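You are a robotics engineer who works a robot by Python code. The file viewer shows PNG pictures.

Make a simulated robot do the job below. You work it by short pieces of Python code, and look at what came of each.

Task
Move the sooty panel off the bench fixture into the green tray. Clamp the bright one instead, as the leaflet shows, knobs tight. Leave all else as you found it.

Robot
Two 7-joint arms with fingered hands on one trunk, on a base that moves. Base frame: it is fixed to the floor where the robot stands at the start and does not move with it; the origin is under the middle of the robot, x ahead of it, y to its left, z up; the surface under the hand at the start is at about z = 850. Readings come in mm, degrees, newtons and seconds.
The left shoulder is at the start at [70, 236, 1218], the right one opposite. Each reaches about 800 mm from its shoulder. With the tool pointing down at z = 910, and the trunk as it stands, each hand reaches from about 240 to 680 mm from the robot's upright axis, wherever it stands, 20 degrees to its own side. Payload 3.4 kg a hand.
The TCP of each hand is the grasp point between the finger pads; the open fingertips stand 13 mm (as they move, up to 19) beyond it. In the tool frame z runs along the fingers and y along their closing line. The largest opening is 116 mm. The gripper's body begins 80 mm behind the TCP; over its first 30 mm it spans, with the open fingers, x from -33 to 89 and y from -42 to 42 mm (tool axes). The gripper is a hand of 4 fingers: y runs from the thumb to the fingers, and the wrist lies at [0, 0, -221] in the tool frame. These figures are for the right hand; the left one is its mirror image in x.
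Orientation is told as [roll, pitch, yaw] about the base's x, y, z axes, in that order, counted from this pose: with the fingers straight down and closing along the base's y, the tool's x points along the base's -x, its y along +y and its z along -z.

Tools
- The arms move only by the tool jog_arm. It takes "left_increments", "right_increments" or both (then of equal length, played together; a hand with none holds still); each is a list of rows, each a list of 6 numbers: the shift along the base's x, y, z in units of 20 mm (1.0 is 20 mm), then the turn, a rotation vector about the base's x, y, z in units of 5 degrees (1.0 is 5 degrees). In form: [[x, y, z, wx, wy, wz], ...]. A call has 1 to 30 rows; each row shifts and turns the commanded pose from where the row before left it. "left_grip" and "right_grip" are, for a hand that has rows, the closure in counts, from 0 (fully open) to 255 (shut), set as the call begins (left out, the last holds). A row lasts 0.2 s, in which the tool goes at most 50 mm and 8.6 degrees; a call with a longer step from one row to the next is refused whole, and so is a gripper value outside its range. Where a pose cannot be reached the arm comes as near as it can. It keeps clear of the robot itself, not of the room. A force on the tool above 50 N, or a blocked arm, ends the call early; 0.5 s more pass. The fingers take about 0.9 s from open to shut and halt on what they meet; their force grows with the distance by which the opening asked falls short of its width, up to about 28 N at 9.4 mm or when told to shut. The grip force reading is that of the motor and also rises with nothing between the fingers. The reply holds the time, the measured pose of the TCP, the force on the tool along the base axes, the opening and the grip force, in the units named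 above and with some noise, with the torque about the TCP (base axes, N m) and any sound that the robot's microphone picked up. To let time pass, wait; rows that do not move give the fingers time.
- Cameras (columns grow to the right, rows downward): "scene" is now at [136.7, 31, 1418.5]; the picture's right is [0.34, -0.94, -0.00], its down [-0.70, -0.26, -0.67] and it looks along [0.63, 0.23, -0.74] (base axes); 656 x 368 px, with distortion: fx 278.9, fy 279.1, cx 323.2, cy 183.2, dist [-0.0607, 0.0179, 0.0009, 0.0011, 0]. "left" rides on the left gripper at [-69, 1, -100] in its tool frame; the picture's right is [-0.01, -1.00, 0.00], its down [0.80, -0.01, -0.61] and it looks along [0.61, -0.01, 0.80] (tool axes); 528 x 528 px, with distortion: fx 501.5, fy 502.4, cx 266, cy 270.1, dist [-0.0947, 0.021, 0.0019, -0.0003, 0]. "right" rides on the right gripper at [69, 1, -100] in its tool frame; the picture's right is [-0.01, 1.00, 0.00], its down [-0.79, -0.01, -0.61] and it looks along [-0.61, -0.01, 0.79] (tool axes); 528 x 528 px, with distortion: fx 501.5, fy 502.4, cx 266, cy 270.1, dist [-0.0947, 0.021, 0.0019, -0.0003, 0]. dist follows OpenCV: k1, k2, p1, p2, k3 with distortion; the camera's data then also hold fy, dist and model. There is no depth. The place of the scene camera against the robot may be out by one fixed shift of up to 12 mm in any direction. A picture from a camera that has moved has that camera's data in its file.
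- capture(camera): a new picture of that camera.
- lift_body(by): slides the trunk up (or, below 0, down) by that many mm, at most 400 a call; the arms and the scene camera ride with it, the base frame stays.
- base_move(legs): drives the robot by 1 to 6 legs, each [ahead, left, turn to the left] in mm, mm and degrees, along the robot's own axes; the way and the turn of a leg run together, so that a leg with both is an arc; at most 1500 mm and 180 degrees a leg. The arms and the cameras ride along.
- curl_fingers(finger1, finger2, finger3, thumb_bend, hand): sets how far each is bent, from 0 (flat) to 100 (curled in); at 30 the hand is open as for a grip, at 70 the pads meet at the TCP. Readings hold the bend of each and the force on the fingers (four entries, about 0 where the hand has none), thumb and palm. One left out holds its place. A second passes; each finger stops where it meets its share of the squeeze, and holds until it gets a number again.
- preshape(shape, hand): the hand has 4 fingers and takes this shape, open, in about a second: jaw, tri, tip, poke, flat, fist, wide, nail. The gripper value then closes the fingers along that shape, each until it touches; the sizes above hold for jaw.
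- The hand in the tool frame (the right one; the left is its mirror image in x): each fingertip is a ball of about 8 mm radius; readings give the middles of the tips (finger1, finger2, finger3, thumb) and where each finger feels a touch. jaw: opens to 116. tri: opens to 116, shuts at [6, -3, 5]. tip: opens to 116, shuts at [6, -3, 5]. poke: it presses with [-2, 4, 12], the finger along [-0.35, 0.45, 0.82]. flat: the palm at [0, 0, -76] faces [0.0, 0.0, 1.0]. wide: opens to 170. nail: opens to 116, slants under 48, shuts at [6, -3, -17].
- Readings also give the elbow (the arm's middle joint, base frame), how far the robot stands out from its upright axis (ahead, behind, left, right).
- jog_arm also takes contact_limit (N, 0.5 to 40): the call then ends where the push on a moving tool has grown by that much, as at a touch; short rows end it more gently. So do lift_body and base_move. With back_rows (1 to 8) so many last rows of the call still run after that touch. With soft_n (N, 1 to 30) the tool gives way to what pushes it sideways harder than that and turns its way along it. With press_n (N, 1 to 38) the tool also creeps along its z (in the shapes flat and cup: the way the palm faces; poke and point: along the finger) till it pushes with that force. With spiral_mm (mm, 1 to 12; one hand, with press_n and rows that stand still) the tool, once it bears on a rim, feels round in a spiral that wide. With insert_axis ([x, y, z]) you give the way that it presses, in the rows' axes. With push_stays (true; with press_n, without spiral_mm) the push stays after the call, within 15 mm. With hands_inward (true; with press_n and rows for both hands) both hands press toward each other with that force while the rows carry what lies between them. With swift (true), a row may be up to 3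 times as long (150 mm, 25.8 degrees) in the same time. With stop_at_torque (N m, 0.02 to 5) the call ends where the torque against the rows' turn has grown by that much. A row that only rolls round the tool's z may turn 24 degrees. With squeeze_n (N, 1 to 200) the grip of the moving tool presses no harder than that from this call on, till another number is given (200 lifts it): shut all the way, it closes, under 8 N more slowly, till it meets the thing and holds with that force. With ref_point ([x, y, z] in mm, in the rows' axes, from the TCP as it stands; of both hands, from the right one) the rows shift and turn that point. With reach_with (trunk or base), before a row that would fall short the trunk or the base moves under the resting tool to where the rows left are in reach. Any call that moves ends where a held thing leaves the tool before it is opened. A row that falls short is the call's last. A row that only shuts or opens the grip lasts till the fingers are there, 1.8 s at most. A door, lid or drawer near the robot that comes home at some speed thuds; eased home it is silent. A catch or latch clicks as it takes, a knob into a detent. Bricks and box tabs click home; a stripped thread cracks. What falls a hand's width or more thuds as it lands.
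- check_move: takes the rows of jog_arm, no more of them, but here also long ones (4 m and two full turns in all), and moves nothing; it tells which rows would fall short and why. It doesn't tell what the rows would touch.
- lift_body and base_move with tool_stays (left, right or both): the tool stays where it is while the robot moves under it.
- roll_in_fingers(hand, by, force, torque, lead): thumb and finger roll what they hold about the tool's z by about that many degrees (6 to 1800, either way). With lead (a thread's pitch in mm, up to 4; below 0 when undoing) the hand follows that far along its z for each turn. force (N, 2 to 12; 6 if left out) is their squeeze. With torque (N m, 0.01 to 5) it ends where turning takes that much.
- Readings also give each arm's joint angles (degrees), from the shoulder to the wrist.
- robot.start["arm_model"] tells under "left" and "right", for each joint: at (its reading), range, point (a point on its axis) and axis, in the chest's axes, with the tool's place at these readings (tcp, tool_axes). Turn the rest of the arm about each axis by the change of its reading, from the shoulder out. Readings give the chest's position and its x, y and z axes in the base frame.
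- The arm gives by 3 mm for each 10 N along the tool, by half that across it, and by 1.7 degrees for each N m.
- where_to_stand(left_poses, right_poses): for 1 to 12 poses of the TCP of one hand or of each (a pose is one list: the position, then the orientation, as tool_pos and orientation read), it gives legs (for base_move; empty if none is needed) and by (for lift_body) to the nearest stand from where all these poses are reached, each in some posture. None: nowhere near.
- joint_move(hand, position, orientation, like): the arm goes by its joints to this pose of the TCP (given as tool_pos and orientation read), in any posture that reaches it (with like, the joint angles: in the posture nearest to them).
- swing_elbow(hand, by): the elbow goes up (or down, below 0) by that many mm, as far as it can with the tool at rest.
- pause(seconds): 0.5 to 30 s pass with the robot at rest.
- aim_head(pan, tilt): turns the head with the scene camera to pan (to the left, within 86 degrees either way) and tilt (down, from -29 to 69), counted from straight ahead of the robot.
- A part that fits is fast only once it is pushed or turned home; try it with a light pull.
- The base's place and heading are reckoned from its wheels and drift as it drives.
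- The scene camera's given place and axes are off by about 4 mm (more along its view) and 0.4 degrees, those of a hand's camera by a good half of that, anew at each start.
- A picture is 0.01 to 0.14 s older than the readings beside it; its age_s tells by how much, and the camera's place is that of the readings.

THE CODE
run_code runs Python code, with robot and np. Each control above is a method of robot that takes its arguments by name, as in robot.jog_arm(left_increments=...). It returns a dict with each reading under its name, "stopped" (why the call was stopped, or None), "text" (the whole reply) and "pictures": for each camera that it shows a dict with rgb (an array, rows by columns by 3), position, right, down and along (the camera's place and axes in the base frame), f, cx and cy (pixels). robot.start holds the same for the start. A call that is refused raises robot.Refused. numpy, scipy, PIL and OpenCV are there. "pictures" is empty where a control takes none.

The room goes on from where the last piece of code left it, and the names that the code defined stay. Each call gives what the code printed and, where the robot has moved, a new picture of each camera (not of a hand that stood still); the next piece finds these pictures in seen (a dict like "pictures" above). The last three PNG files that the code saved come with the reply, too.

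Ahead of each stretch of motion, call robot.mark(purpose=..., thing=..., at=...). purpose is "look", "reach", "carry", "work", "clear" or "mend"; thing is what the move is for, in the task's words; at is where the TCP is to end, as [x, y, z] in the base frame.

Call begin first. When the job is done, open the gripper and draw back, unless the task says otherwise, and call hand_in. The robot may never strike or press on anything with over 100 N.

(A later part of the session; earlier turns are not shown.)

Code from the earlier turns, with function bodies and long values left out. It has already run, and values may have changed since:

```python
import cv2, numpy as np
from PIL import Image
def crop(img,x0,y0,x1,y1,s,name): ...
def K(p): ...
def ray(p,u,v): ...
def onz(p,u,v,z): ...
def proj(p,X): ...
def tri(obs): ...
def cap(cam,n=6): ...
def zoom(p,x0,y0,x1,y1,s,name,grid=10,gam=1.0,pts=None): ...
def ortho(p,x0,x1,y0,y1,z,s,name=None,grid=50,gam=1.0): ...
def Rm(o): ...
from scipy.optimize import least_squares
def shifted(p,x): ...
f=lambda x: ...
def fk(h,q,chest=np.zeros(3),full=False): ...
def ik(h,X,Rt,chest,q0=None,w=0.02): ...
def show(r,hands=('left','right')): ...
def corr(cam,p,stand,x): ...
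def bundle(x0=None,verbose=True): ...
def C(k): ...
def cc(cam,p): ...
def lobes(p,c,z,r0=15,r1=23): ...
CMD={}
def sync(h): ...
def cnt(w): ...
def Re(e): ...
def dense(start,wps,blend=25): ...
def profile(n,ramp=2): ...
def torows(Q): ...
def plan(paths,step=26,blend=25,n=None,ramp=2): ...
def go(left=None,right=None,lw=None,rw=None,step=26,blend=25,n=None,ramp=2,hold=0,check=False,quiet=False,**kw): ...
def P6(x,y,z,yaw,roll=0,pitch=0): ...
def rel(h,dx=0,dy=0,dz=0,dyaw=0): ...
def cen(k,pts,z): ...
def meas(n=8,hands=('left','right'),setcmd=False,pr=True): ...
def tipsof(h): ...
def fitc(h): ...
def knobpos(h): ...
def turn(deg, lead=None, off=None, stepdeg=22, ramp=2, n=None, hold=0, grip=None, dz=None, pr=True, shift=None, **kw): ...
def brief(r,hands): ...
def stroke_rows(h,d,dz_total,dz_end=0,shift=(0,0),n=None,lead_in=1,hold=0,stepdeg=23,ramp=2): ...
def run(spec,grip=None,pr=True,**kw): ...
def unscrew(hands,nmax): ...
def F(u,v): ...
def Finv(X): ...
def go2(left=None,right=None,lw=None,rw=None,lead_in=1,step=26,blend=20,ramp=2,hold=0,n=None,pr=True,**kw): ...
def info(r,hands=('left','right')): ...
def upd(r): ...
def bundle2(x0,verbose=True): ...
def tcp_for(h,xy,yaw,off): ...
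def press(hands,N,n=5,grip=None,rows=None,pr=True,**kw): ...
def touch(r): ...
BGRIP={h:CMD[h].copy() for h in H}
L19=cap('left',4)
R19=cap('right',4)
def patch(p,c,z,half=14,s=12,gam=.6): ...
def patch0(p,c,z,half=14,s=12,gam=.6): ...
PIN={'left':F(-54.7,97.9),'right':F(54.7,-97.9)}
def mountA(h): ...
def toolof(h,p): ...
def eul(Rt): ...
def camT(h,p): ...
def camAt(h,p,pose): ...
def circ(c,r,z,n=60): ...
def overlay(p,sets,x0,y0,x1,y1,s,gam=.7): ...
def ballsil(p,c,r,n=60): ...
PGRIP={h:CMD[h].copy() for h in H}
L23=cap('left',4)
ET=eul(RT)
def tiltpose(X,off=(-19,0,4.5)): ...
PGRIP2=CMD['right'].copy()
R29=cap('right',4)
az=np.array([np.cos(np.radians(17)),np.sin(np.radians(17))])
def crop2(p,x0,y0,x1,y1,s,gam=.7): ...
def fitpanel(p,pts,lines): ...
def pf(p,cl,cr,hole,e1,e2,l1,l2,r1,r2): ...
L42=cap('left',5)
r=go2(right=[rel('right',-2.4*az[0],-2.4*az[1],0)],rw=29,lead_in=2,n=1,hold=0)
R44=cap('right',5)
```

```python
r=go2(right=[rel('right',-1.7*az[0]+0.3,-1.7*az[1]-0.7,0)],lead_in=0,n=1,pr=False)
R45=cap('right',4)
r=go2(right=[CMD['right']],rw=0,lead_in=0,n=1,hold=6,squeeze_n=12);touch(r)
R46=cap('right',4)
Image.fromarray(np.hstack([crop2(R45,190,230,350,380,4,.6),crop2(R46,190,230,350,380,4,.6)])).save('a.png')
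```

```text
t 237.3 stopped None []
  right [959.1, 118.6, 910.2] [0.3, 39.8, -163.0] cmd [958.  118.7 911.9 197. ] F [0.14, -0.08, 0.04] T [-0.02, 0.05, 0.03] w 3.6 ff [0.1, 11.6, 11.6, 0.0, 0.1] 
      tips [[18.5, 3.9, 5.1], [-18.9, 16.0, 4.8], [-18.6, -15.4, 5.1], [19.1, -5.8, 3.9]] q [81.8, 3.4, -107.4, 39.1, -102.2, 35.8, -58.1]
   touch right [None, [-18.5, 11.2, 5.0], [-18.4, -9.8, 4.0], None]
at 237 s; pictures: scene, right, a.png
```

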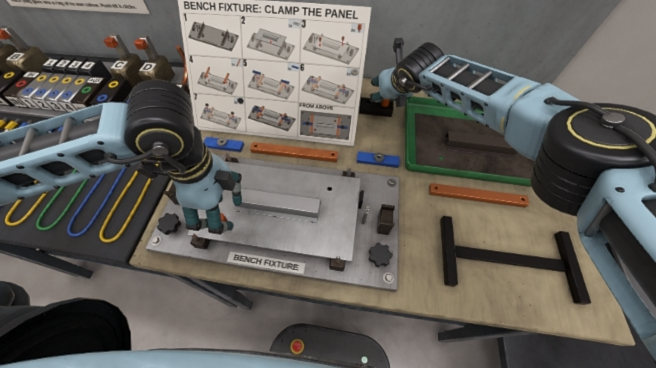

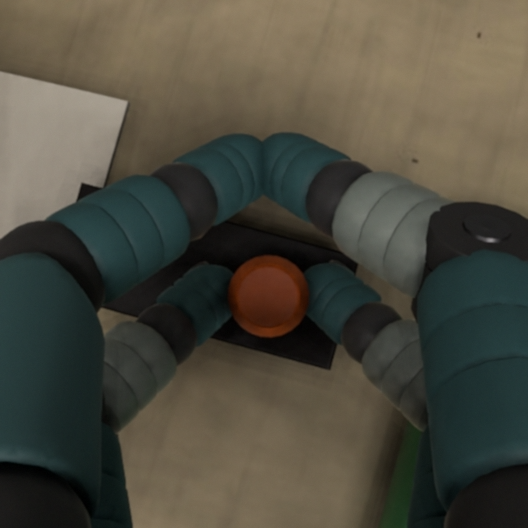

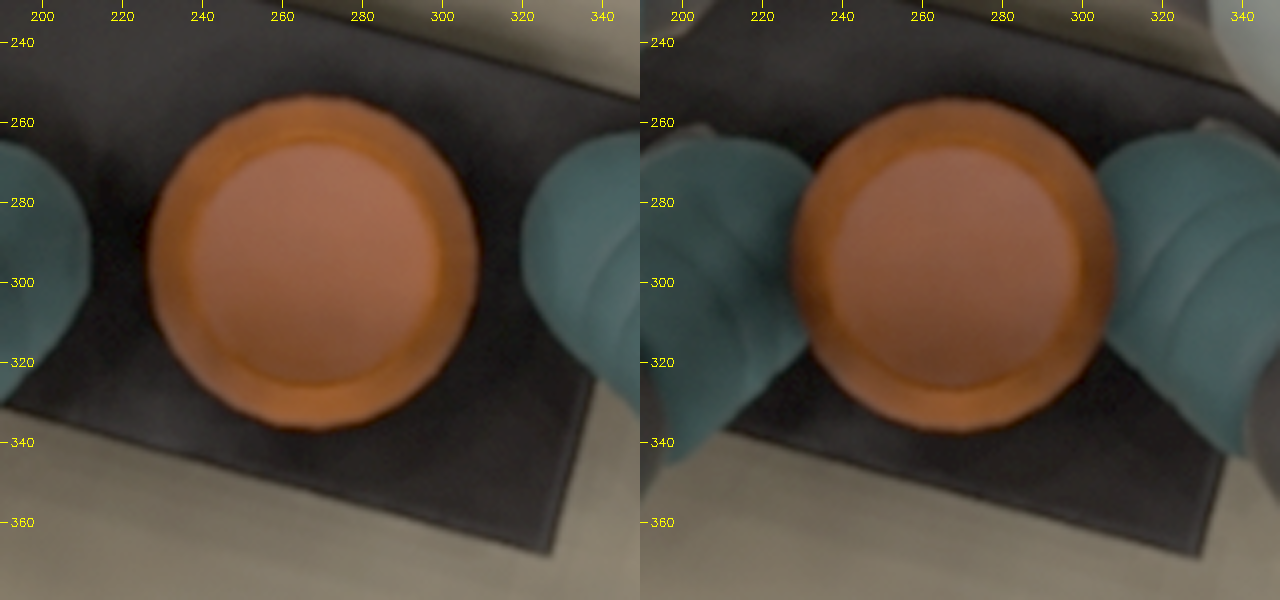

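```python
robot.mark(purpose='carry',thing='right locating pin',at=list(PGRIP2[:3]))
hv=tiltpose([*(PIN['right']-19*az),950])
pr=[rel('right',dz=62),hv+[0,0,22,0,0,0],hv]
go(right=pr,check=True)
r=go2(right=pr,lead_in=0,step=28,blend=20,ramp=3);touch(r)
R47=cap('right',6)
zoom(R47,170,170,380,380,5,'a.png',gam=.7)
```

```text
18 rows; every row is in reach
right fingertips at the last pose, as now bent (base frame): [[666.0, 217.0, 973.0], [642.0, 197.0, 949.0], [633.0, 227.0, 949.0], [663.0, 227.0, 974.0]]
t 241.8 stopped None []
  right [647.7, 217.0, 965.7] [0.3, 39.8, -163.0] cmd [648.1 214.8 965.7 197. ] F [-0.1, 0.5, 0.0] T [0.01, 0.01, 0.05] w 3.6 ff [0.0, 11.3, 11.1, 0.1, 0.0] 
      tips [[18.5, 3.9, 5.1], [-18.9, 16.0, 4.8], [-18.6, -15.4, 5.1], [19.1, -5.8, 3.9]] q [98.3, 10.5, -111.1, 119.4, -134.1, 74.9, 14.5]
   touch right [None, [-18.9, 11.1, 6.6], [-19.2, -10.2, 5.2], None]
at 242 s; pictures: scene, right, a.png
```

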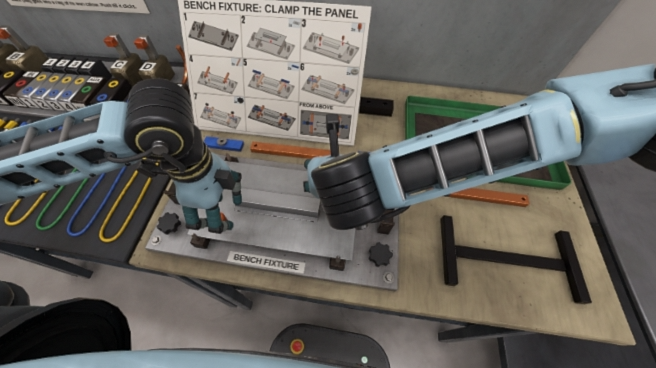

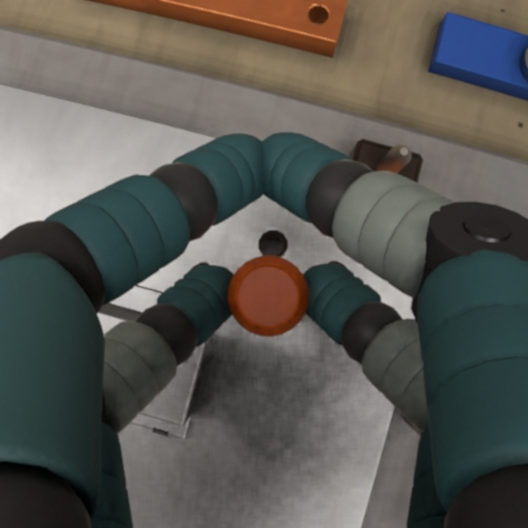

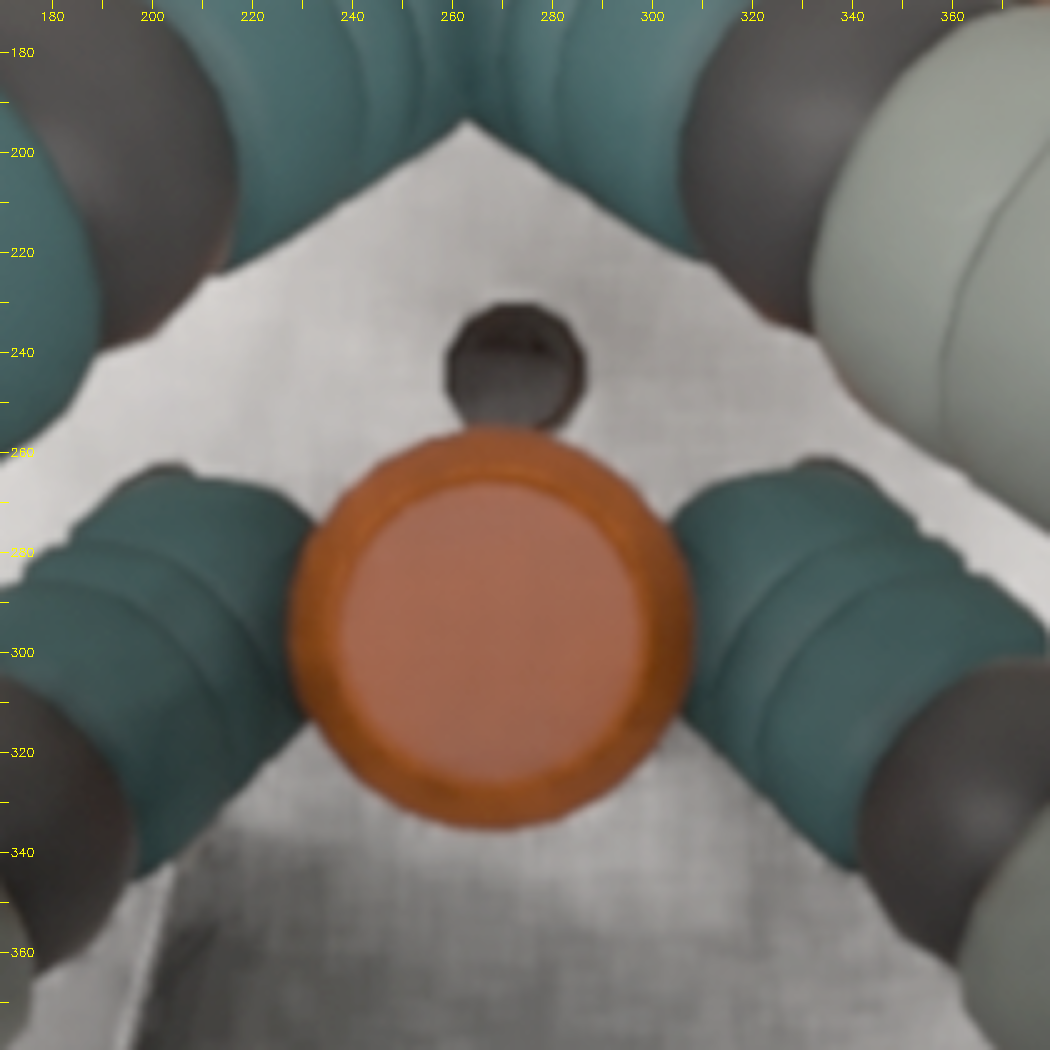

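```python
q=camAt('right',R47,CMD['right']);po=onz(q,267.7,295,955.5);hl=onz(q,272,243.8,890);print(po,hl)
d=hl[:2]-po[:2];print(d)
r=go2(right=[rel('right',d[0],d[1],-8),rel('right',d[0],d[1],-46)],lead_in=0,step=7,blend=5,ramp=1,contact_limit=5);touch(r)
R48=cap('right',5)
```

```text
[636.57860515 210.67909182 955.5       ] [655.72568999 214.91826007 890.        ]
[19.14708485  4.23916825]
t 245.1 stopped stopped in row 10 (right hand): the force on the tool changed by as much as was asked; the commanded pose now lies on the row's line, as far along as the tool got ["stopped in row 10 (right hand): the force on the tool changed by as much as was asked; the commanded pose now lies on the row's line, as far along as the tool got"]
  right [666.7, 220.8, 923.8] [0.2, 39.8, -163.1] cmd [667.3 219.  919.7 197. ] F [0.6, 0.8, 1.1] T [0.07, 0.03, -0.06] w 3.7 ff [0.0, 11.9, 13.1, 0.1, 0.0] 
      tips [[18.5, 3.9, 5.1], [-18.9, 16.0, 4.8], [-18.5, -15.4, 4.2], [19.1, -5.8, 3.9]] q [93.4, 8.9, -115.0, 112.7, -139.5, 70.7, 14.2]
   touch right [None, [-18.5, 11.1, 5.0], [-19.5, -9.9, 4.4], None]
at 245 s; pictures: scene, right
```

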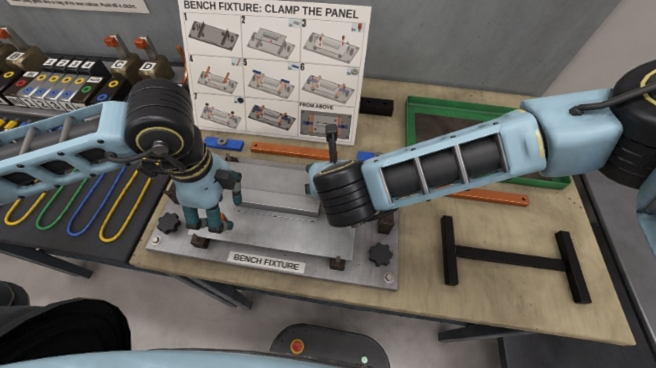

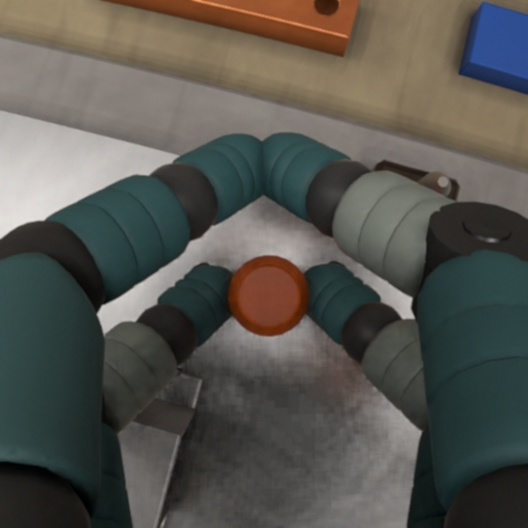

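```python
CMD['right']=np.r_[667.0,220.0,923.3,ET];CMD['left']=P6(541.2,390.5,955.5,91.3)
bl=P6(762.5,324,864.5,91.3);br=P6(716,-109.6,864.5,91.3)
robot.mark(purpose='reach',thing='bars',at=list(bl[:3]))
pr=[rel('right',dz=42),br+[-10,40,105,0,0,15],br+[0,0,50,0,0,0],br+[0,0,29,0,0,0]]
pl=[P6(640,385,958,91.3),bl+[0,0,85,0,0,0],bl+[0,0,29,0,0,0]]
go(pl,pr,check=True)
r=go2(pl,pr,lw=35,rw=35,lead_in=2,step=27,blend=30,ramp=3)
L49=cap('left',5);R49=cap('right',5);S49=cap('scene',8)
zoom(S49,140,130,420,300,5,'a.png',gam=.8)
Image.fromarray(np.vstack([np.hstack([crop2(L49,200,330,330,470,4),crop2(R49,200,330,330,470,4)]),np.hstack([crop2(L49,200,0,330,40,4),crop2(R49,200,0,330,40,4)])])).save('b.png')
```

```text
19 rows; every row is in reach
left fingertips at the last pose, as now bent (base frame): [[737.0, 342.0, 889.0], [739.0, 304.0, 889.0], [787.0, 305.0, 888.0], [786.0, 342.0, 888.0]]
right fingertips at the last pose, as now bent (base frame): [[712.0, -129.0, 889.0], [699.0, -91.0, 889.0], [730.0, -90.0, 890.0], [722.0, -129.0, 890.0]]
t 251.4 stopped None []
  left [762.7, 323.8, 892.7] [-0.3, -0.2, 91.5] cmd [762.5 324.  893.5  91.3] F [-0.6, 0.2, -0.8] T [-0.01, 0.01, -0.02] w 34.6 ff [0.1, 0.1, 0.1, 0.1, 0.0] 
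      tips [[-18.7, 25.2, 4.3], [17.9, 24.6, 3.7], [18.6, -24.9, 4.9], [-17.9, -25.5, 4.3]] q [59.2, 30.2, -62.5, 80.2, -118.2, 95.0, 43.5]
  right [714.9, -108.4, 894.7] [0.4, 0.0, 91.4] cmd [ 716.  -109.6  893.5   91.3] F [0.4, 0.1, 0.4] T [0.0, 0.01, 0.0] w 35.8 ff [0.1, 0.0, 0.1, 0.1, 0.1] 
      tips [[18.9, 25.8, 3.1], [-19.2, 25.4, 3.5], [-18.7, -26.4, 4.3], [19.2, -25.3, 5.0]] q [85.5, 54.4, -101.6, 96.3, -94.4, 75.4, 41.6]
at 251 s; pictures: scene, right, left, a.png, b.png
```

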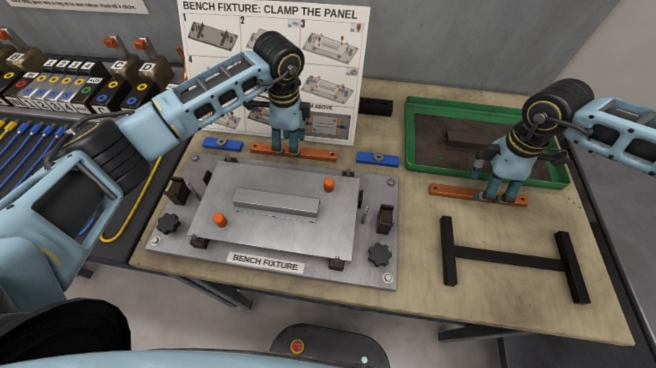

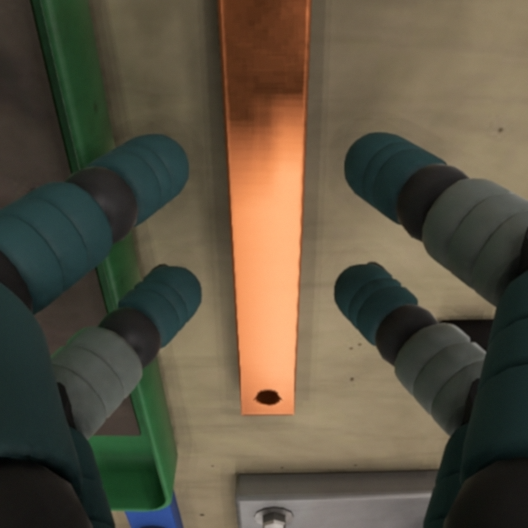

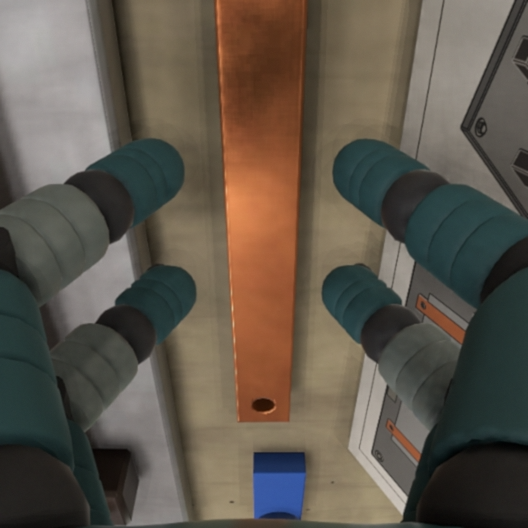

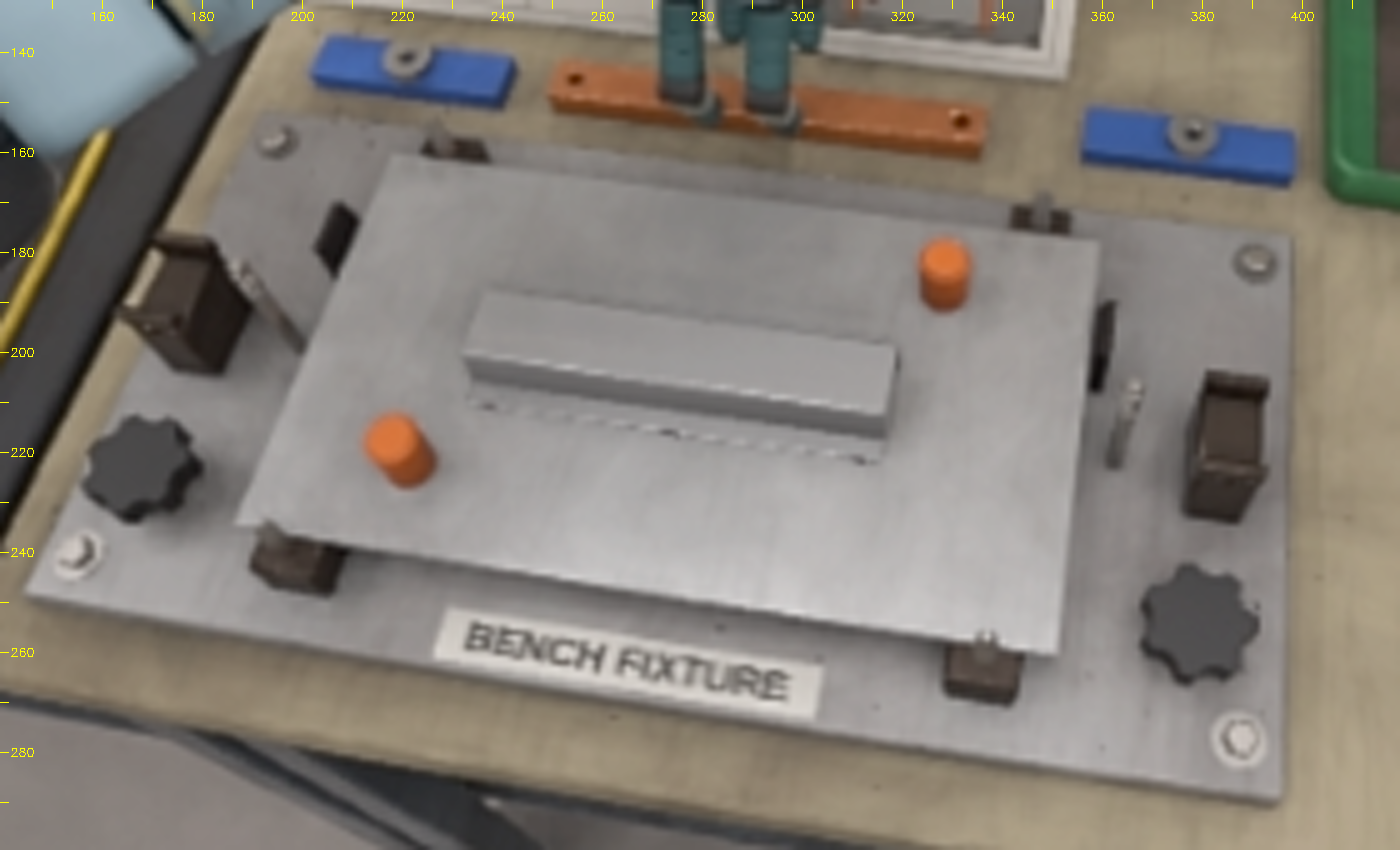

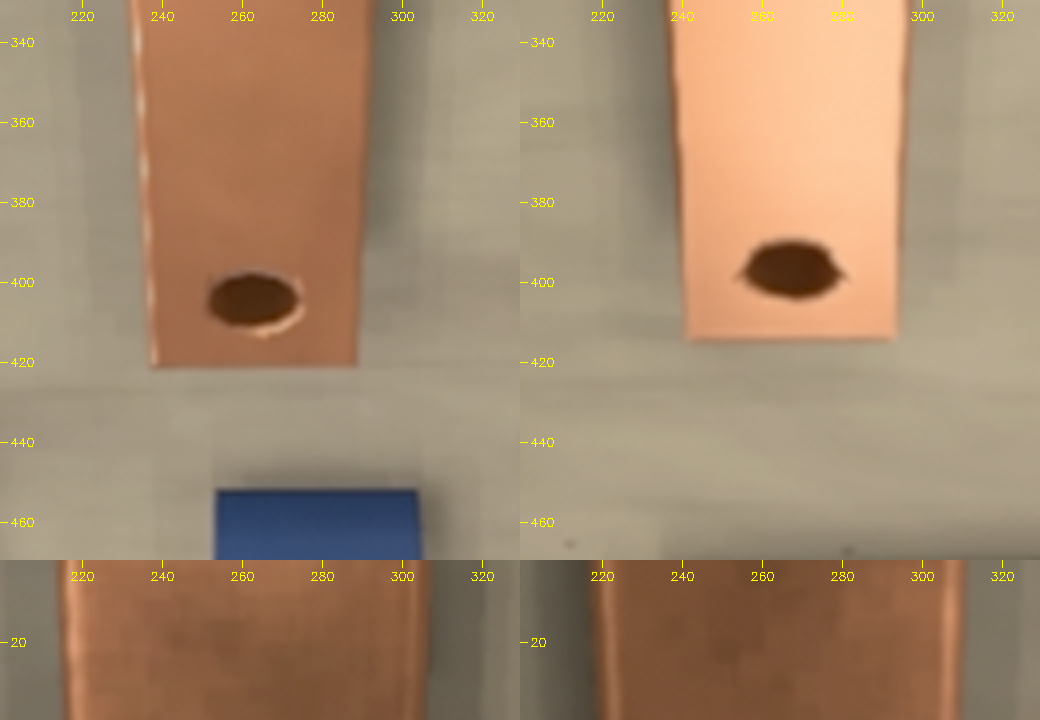

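```python
r=go2([rel('left',dz=-28)],[rel('right',0,-0.8,-29)],lead_in=0,step=10,ramp=2)
r=go2([CMD['left']],[CMD['right']],lw=0,rw=0,lead_in=0,n=1,hold=3,squeeze_n=20);touch(r)
L50=cap('left',5);R50=cap('right',5)
robot.mark(purpose='carry',thing='bars',at=list(BGRIP['left'][:3]))
tl=P6(594.0,447.6,940.5,181.3);tr=P6(601.3,180.0,940.5,181.3)
pl=[rel('left',dz=70),P6(690,350,968,91.3),tl+[0,0,28,0,0,0],tl]
pr=[rel('right',dz=80),P6(700,-60,968,91.3),tr+[0,0,28,0,0,0],tr]
go(pl,pr,check=True)
r=go2(pl,pr,lead_in=0,blend=25,ramp=3,step=27);touch(r)
L51=cap('left',6);R51=cap('right',6);S51=cap('scene',8)
```

```text
t 252.7 stopped None []
  left [761.9, 323.7, 866.3] [-0.3, -0.2, 91.5] cmd [762.5 324.  865.5  91.3] F [0.2, 0.0, 0.1] T [0.0, -0.05, -0.01] w 34.6 ff [0.1, 0.0, 0.0, 0.0, 0.0] 
      tips [[-18.7, 25.2, 4.3], [17.9, 24.6, 3.7], [18.6, -24.9, 4.9], [-17.9, -25.5, 4.3]] q [57.4, 29.5, -63.8, 77.8, -119.5, 91.7, 42.5]
  right [715.7, -109.6, 866.2] [0.3, 0.0, 91.4] cmd [ 716.  -110.4  864.5   91.3] F [-1.6, -0.4, 1.7] T [-0.04, -0.1, -0.04] w 35.1 ff [0.0, 0.0, 1.2, 0.0, 1.2] 
      tips [[18.9, 25.8, 3.1], [-19.2, 25.4, 3.5], [-19.0, -24.6, 4.5], [19.7, -25.1, 5.5]] q [82.2, 53.1, -102.5, 93.8, -96.3, 71.8, 41.2]
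t 254.4 stopped None []
  left [763.5, 325.0, 865.1] [-0.3, -0.2, 91.5] cmd [762.5 324.  865.5  91.3] F [0.76, -0.03, 0.05] T [0.03, 0.03, 0.01] w 18.7 ff [17.8, 18.3, 18.7, 0.0, 18.8] 
      tips [[-18.6, 15.3, 4.2], [18.8, 16.6, 3.7], [18.9, -16.1, 3.7], [-18.1, -14.6, 3.6]] q [57.3, 29.7, -63.8, 78.1, -119.5, 91.7, 42.6]
  right [717.6, -110.4, 864.6] [0.3, 0.1, 91.4] cmd [ 716.  -110.4  864.5   91.3] F [0.12, -0.04, 0.42] T [0.0, 0.03, 0.07] w 18.7 ff [17.5, 17.8, 16.9, 0.0, 19.6] 
      tips [[19.0, 18.0, 3.5], [-19.0, 16.4, 3.5], [-19.4, -14.8, 3.8], [18.8, -14.5, 3.7]] q [82.2, 53.1, -102.6, 93.8, -96.3, 71.7, 41.0]
   touch left [[-19.0, 12.1, 3.3], [19.0, 10.7, 4.3], [18.9, -11.2, 4.2], [-18.9, -9.4, 4.1]]
   touch right [[18.6, 12.1, 4.0], [-19.7, 11.6, 4.2], [-19.2, -10.4, 4.0], [18.9, -9.9, 4.4]]
19 rows; every row is in reach
left fingertips at the last pose, as now bent (base frame): [[575.0, 431.0, 936.0], [613.0, 432.0, 936.0], [612.0, 464.0, 936.0], [575.0, 462.0, 936.0]]
right fingertips at the last pose, as now bent (base frame): [[621.0, 164.0, 937.0], [583.0, 164.0, 937.0], [582.0, 195.0, 937.0], [620.0, 196.0, 937.0]]
t 259.7 stopped None []
  left [595.8, 448.0, 939.3] [-0.2, -0.3, -178.5] cmd [594.  447.6 940.5 181.3] F [-0.9, 0.2, -6.3] T [-0.02, -0.01, -0.01] w 18.2 ff [18.0, 18.4, 18.2, 0.0, 18.0] 
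      tips [[-18.6, 15.3, 4.2], [18.8, 16.6, 3.7], [18.9, -16.1, 3.7], [-18.1, -14.6, 3.6]] q [40.7, 75.6, -47.9, 128.0, -102.5, 92.1, 139.1]
  right [600.3, 180.4, 940.5] [0.0, -0.2, -178.7] cmd [601.3 180.  940.5 181.3] F [-0.3, -0.8, -6.9] T [0.0, 0.02, -0.01] w 18.6 ff [17.8, 17.5, 16.8, 0.0, 18.5] 
      tips [[19.0, 18.0, 3.5], [-19.0, 16.4, 3.5], [-19.4, -14.8, 3.8], [18.8, -14.5, 3.7]] q [89.9, 14.6, -98.7, 104.2, -92.3, 81.4, -1.4]
   touch left [[-19.2, 12.6, 3.9], [18.9, 10.6, 4.3], [18.5, -10.7, 4.0], [-18.3, -10.1, 4.1]]
   touch right [[19.2, 11.6, 3.9], [-19.5, 10.9, 4.0], [-18.6, -10.5, 4.3], [18.5, -9.9, 3.6]]
at 260 s; pictures: scene, right, left
```

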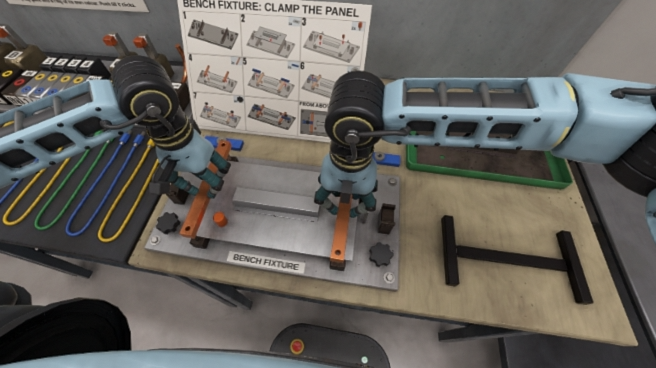

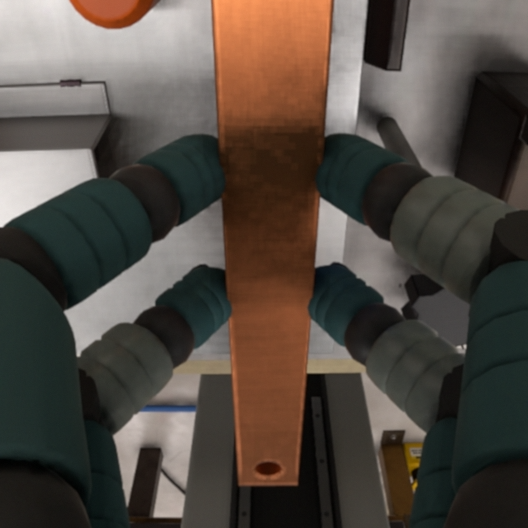

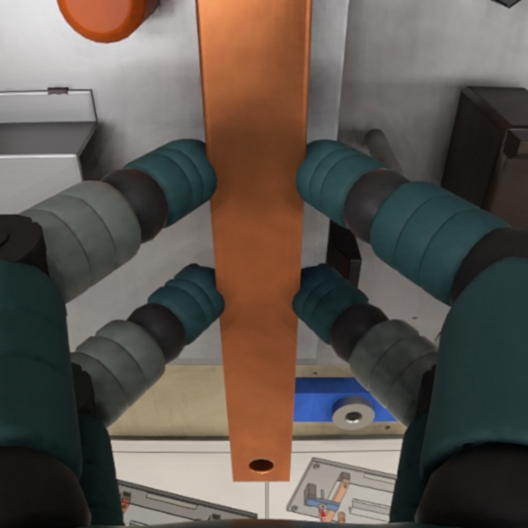

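```python
def gray(p): return cv2.cvtColor(p['rgb'],cv2.COLOR_RGB2GRAY).astype(np.float32)
def match(p,q,u,v,hw=14,sr=14):
    a=gray(p);b=gray(q);u=int(u);v=int(v)
    T=a[max(0,v-hw):v+hw+1,u-hw:u+hw+1];y0=max(0,max(0,v-hw)-sr);x0=u-hw-sr
    S=b[y0:v+hw+sr+1,x0:u+hw+sr+1]
    M=cv2.matchTemplate(S,T,cv2.TM_CCOEFF_NORMED);_,mx,_,(i,j)=cv2.minMaxLoc(M)
    def sub(l,c,r): return 0.5*(l-r)/(l-2*c+r) if (l-2*c+r)!=0 else 0
    di=sub(*M[j,i-1:i+2]) if 0<i<M.shape[1]-1 else 0;dj=sub(*M[j-1:j+2,i]) if 0<j<M.shape[0]-1 else 0
    return np.array([x0+i+di-(u-hw),y0+j+dj-max(0,v-hw)]),mx
def relpose(h,p,q,pose,feats,tilt=(0,0),stilt=0.12):
    c0=camAt(h,p,pose);X=[];U=[]
    for u,v,z in feats:
        d,mx=match(p,q,u,v);print('  ',(u,v),d.round(1),round(mx,2))
        if mx>0.6: X.append(onz(c0,u,v,z));U.append(np.array([u,v])+d)
    X=np.array(X);U=np.array(U)
    f=lambda x:np.r_[((proj(camAt(h,q,pose+x),X)-U)/0.5).ravel(),(x[3:5]-tilt)/stilt]
    s=least_squares(f,np.zeros(6),loss='soft_l1');print(h,'hand moved by',s.x.round(2),'res',s.fun.round(1));return pose+s.x
def edges(p,v,u0,u1,hw=14,ch=None):
    img=p['rgb'].astype(float);row=img[v-3:v+4].mean(0);s=(row[:,0]-row[:,2])/(row.sum(1)+30)
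    g=np.gradient(s);out=[]
    for u,sg in ((u0,1),(u1,-1)):
        seg=sg*g[u-hw:u+hw+1];i=np.argmax(seg);w=np.clip(seg[max(i-2,0):i+3],0,None);out.append(u-hw+(np.arange(max(i-2,0),max(i-2,0)+len(w))*w).sum()/w.sum())
    return np.array(out)
pL=P6(594,447.6,940.5,181.3);pR=P6(601.3,180,940.5,181.3)
nL=relpose('left',L19,L51,pL,[(466,88,864.4),(505,8,878),(376,134,864.4),(345,230,870),(355,412,867),(318,462,860),(400,372,849.3)])
nR=relpose('right',R19,R51,pR,[(478,77,864.4),(363,65,880),(400,72,900),(385,125,864.4),(412,283,885),(360,378,849.3),(390,432,0)],tilt=(-0.3,-0.3))
for h,a,b in (('L',L19,L51),('R',R19,R51)):
    for v,u0,u1 in ((20,207,321),(110,212,318),(380,230,303),(450,236,298)):
        e0=edges(a,v,u0,u1);e1=edges(b,v,u0,u1);print(h,v,e0.round(1),e1.round(1),'mid',e0.mean().round(1),e1.mean().round(1))
    print(h,'hole',match(a,b,264 if h=='L' else 272,468,hw=18))
Image.fromarray(np.vstack([np.hstack([crop2(L19,210,430,320,500,5),crop2(L51,210,430,320,500,5)]),np.hstack([crop2(R19,210,430,320,500,5),crop2(R51,210,430,320,500,5)])])).save('a.png')
```

```text
(466, 88) [-3.1  0.3] 1.0
   (505, 8) [-3.2  0.6] 0.98
   (376, 134) [-2.7  0.1] 0.99
   (345, 230) [-1.8  2.5] 0.87
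   (355, 412) [-2.4  0.1] 0.99
   (318, 462) [-2.4  0.1] 0.98
   (400, 372) [-6.1 -0.3] 0.9
left hand moved by [-0.11  0.88  0.1  -0.07 -0.    0.14] res [ 0.4  0.3  0.1  0.1 -0.2  0.3 -1.9 -4.8 -0.2 -0.1 -0.  -0.3  7.2  0.8 -0.6 -0. ]
   (478, 77) [ 2.  -3.5] 0.99
   (363, 65) [14.   0.9] 0.81
   (400, 72) [ 2.  -4.1] 1.0
   (385, 125) [ 1.7 -3.7] 1.0
   (412, 283) [ 0.9 -3.3] 0.98
   (360, 378) [ 0.2 -2.3] 0.92
   (390, 432) [ 1.  -2.3] 1.0
right hand moved by [-0.8   0.21  0.79 -0.3  -0.28  0.1 ] res [  0.4   0.6 -24.   -9.6  -0.    0.4   0.2   0.4   0.3   0.4   1.   -1.6  -0.6   0.2  -0.    0.1]
L 20 [202.5 321.6] [196.6 311. ] mid 262.1 253.8
L 110 [207.8 316.6] [202.8 307.3] mid 262.2 255.1
L 380 [227.  299.1] [224.1 295.1] mid 263.0 259.6
L 450 [232.2 293.4] [230.6 290.4] mid 262.8 260.5
L hole (array([-2.3232727, -3.0654602], dtype=float32), 0.9946871995925903)
R 20 [205.6 328.8] [212.  331.8] mid 267.2 271.9
R 110 [212.2 323.9] [216.6 324.9] mid 268.1 270.8
R 380 [232.4 310. ] [230.4 308.1] mid 271.2 269.2
R 450 [236.5 306. ] [233.7 302.4] mid 271.2 268.1
R hole (array([-3.7473145 , -0.44628906], dtype=float32), 0.9583654403686523)
at 260 s; pictures: a.png
```

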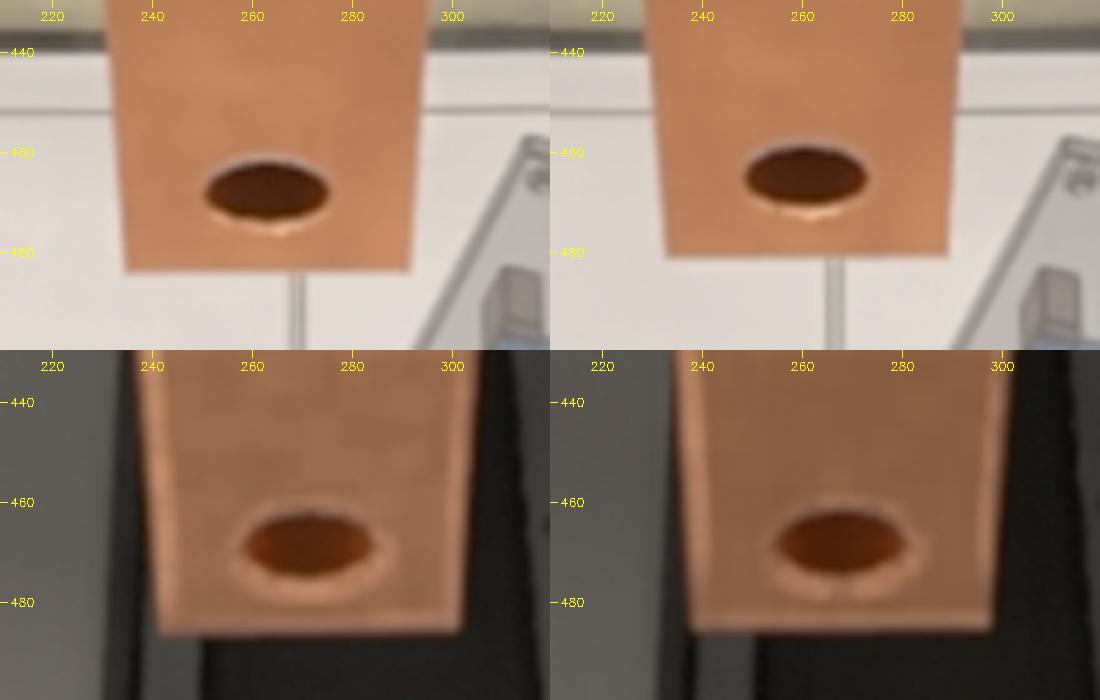

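```python
r=go2([rel('left',0.1,0.45,-6,-0.45),rel('left',0.1,0.45,-32,-0.45)],[rel('right',0.8,0,-6,0.8),rel('right',0.8,0,-32,0.8)],lead_in=0,step=5,blend=2,ramp=1,contact_limit=6);touch(r)
```

```text
t 261.8 stopped None []
  left [593.6, 448.9, 908.4] [-0.3, -0.4, -179.1] cmd [594.1 448.  908.5 180.9] F [-1.5, 4.1, -3.5] T [0.1, 0.01, 0.02] w 18.3 ff [17.2, 17.9, 20.1, 0.0, 19.3] 
      tips [[-18.6, 15.3, 4.2], [18.8, 16.6, 3.7], [18.9, -16.1, 3.7], [-18.0, -15.5, 3.9]] q [37.4, 74.7, -50.4, 126.5, -106.9, 88.2, 138.3]
  right [601.7, 180.4, 910.5] [0.1, 0.2, -177.7] cmd [602.1 180.  908.5 182.1] F [-2.1, -1.4, -6.0] T [-0.01, -0.01, -0.03] w 18.0 ff [18.6, 18.0, 17.2, 0.0, 18.0] 
      tips [[19.0, 18.0, 3.5], [-19.0, 16.4, 3.5], [-19.4, -14.8, 3.8], [18.8, -14.5, 3.7]] q [87.0, 13.7, -101.7, 102.4, -95.8, 78.6, -2.5]
   touch left [[-18.5, 10.4, 4.5], [19.4, 10.3, 3.8], [18.8, -11.1, 3.8], [-17.9, -11.1, 3.4]]
   touch right [[18.7, 12.5, 3.9], [-17.6, 11.3, 4.0], [-19.1, -11.7, 4.4], [19.3, -9.8, 4.2]]
at 262 s; pictures: scene, right, left
```

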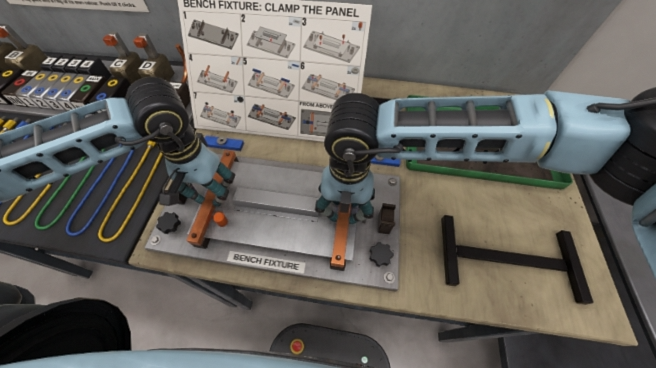

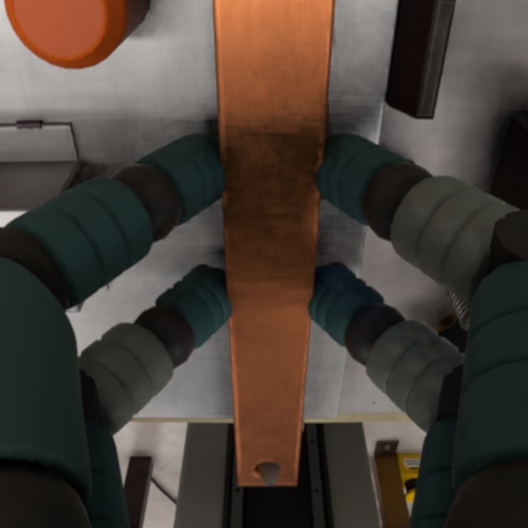

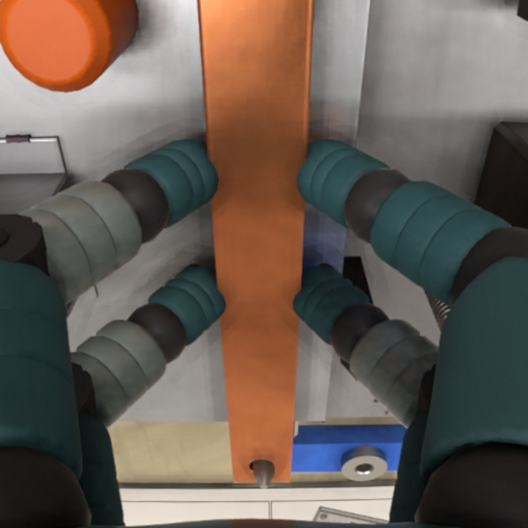

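```python
r=go2([rel('left',-0.3,0.6,-2.2)],[rel('right',-0.4,-0.2,-5.5)],lead_in=0,n=3,ramp=1,hold=0);touch(r)
```

```text
t 262.6 stopped None []
  left [593.6, 449.0, 908.3] [-0.2, -0.4, -179.1] cmd [593.8 448.6 906.3 180.9] F [-1.5, 2.9, -0.8] T [0.03, 0.0, 0.02] w 18.3 ff [17.7, 18.5, 19.9, 0.0, 19.2] 
      tips [[-18.6, 15.3, 4.2], [18.8, 16.6, 3.7], [18.9, -16.1, 3.7], [-18.0, -15.5, 3.9]] q [37.3, 74.7, -50.4, 126.4, -106.9, 88.0, 138.1]
  right [601.1, 179.8, 906.3] [0.1, 0.3, -177.7] cmd [601.7 179.8 903.  182.1] F [1.9, 0.5, 1.6] T [0.0, -0.1, -0.01] w 18.0 ff [18.4, 18.6, 18.1, 0.1, 19.1] 
      tips [[19.0, 18.0, 3.5], [-19.0, 16.4, 3.5], [-19.4, -14.8, 3.8], [18.8, -14.5, 3.7]] q [86.8, 13.6, -101.9, 102.3, -96.2, 78.4, -2.4]
   touch left [[-18.8, 10.6, 4.3], [19.8, 11.2, 4.3], [19.3, -11.3, 3.9], [-17.2, -11.5, 4.0]]
   touch right [[18.7, 11.8, 3.7], [-18.5, 11.2, 4.1], [-19.6, -10.4, 3.6], [19.2, -10.7, 3.7]]
at 263 s; pictures: scene
```

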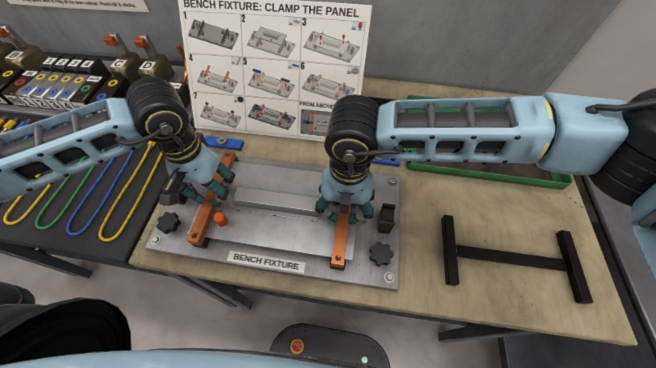

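```python
CMD['left'][2]=907;CMD['right'][2]=904.5
sl=P6(758.2,501.2,864,91.3);sr=P6(776,120.3,864,91.3)
robot.mark(purpose='reach',thing='straps with their washers',at=list(sl[:3]))
pl=[rel('left',dz=55),sl+[-13,-5,95,0,0,8],sl+[0,0,55,0,0,0],sl+[0,0,32,0,0,0]]
pr=[rel('right',dz=57),sr+[-15,6,95,0,0,8],sr+[0,0,55,0,0,0],sr+[0,0,32,0,0,0]]
r=go2(pl,pr,lw=38,rw=38,lead_in=2,blend=25,step=27,ramp=3)
L52=cap('left',6);R52=cap('right',6);S52=cap('scene',8)
zoom(S52,140,130,420,300,5,'a.png',gam=.8)
Image.fromarray(np.hstack([crop2(L52,190,0,340,330,3),crop2(R52,190,0,340,330,3)])).save('b.png')
```

```text
t 268.4 stopped None []
  left [757.6, 499.4, 894.0] [-0.2, -0.1, 91.6] cmd [758.2 501.2 896.   91.3] F [-0.1, -0.5, -1.0] T [-0.03, 0.01, 0.0] w 39.1 ff [0.0, 0.0, 0.0, 0.1, 0.0] 
      tips [[-19.2, 26.9, 4.1], [19.3, 26.9, 3.7], [19.0, -27.1, 4.5], [-18.1, -27.3, 4.9]] q [55.5, 50.9, -56.2, 80.0, -111.9, 91.4, 23.8]
  right [775.9, 122.4, 894.0] [0.3, 0.2, 91.5] cmd [776.  120.3 896.   91.3] F [-0.9, 0.7, 0.3] T [0.01, -0.03, 0.02] w 38.8 ff [0.1, 0.0, 0.0, 0.0, 0.0] 
      tips [[18.2, 27.2, 3.6], [-18.4, 26.6, 3.7], [-19.5, -27.1, 4.1], [19.5, -26.5, 5.0]] q [83.4, 9.4, -98.4, 60.9, -91.1, 78.7, 50.7]
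at 268 s; pictures: scene, right, left, a.png, b.png
```

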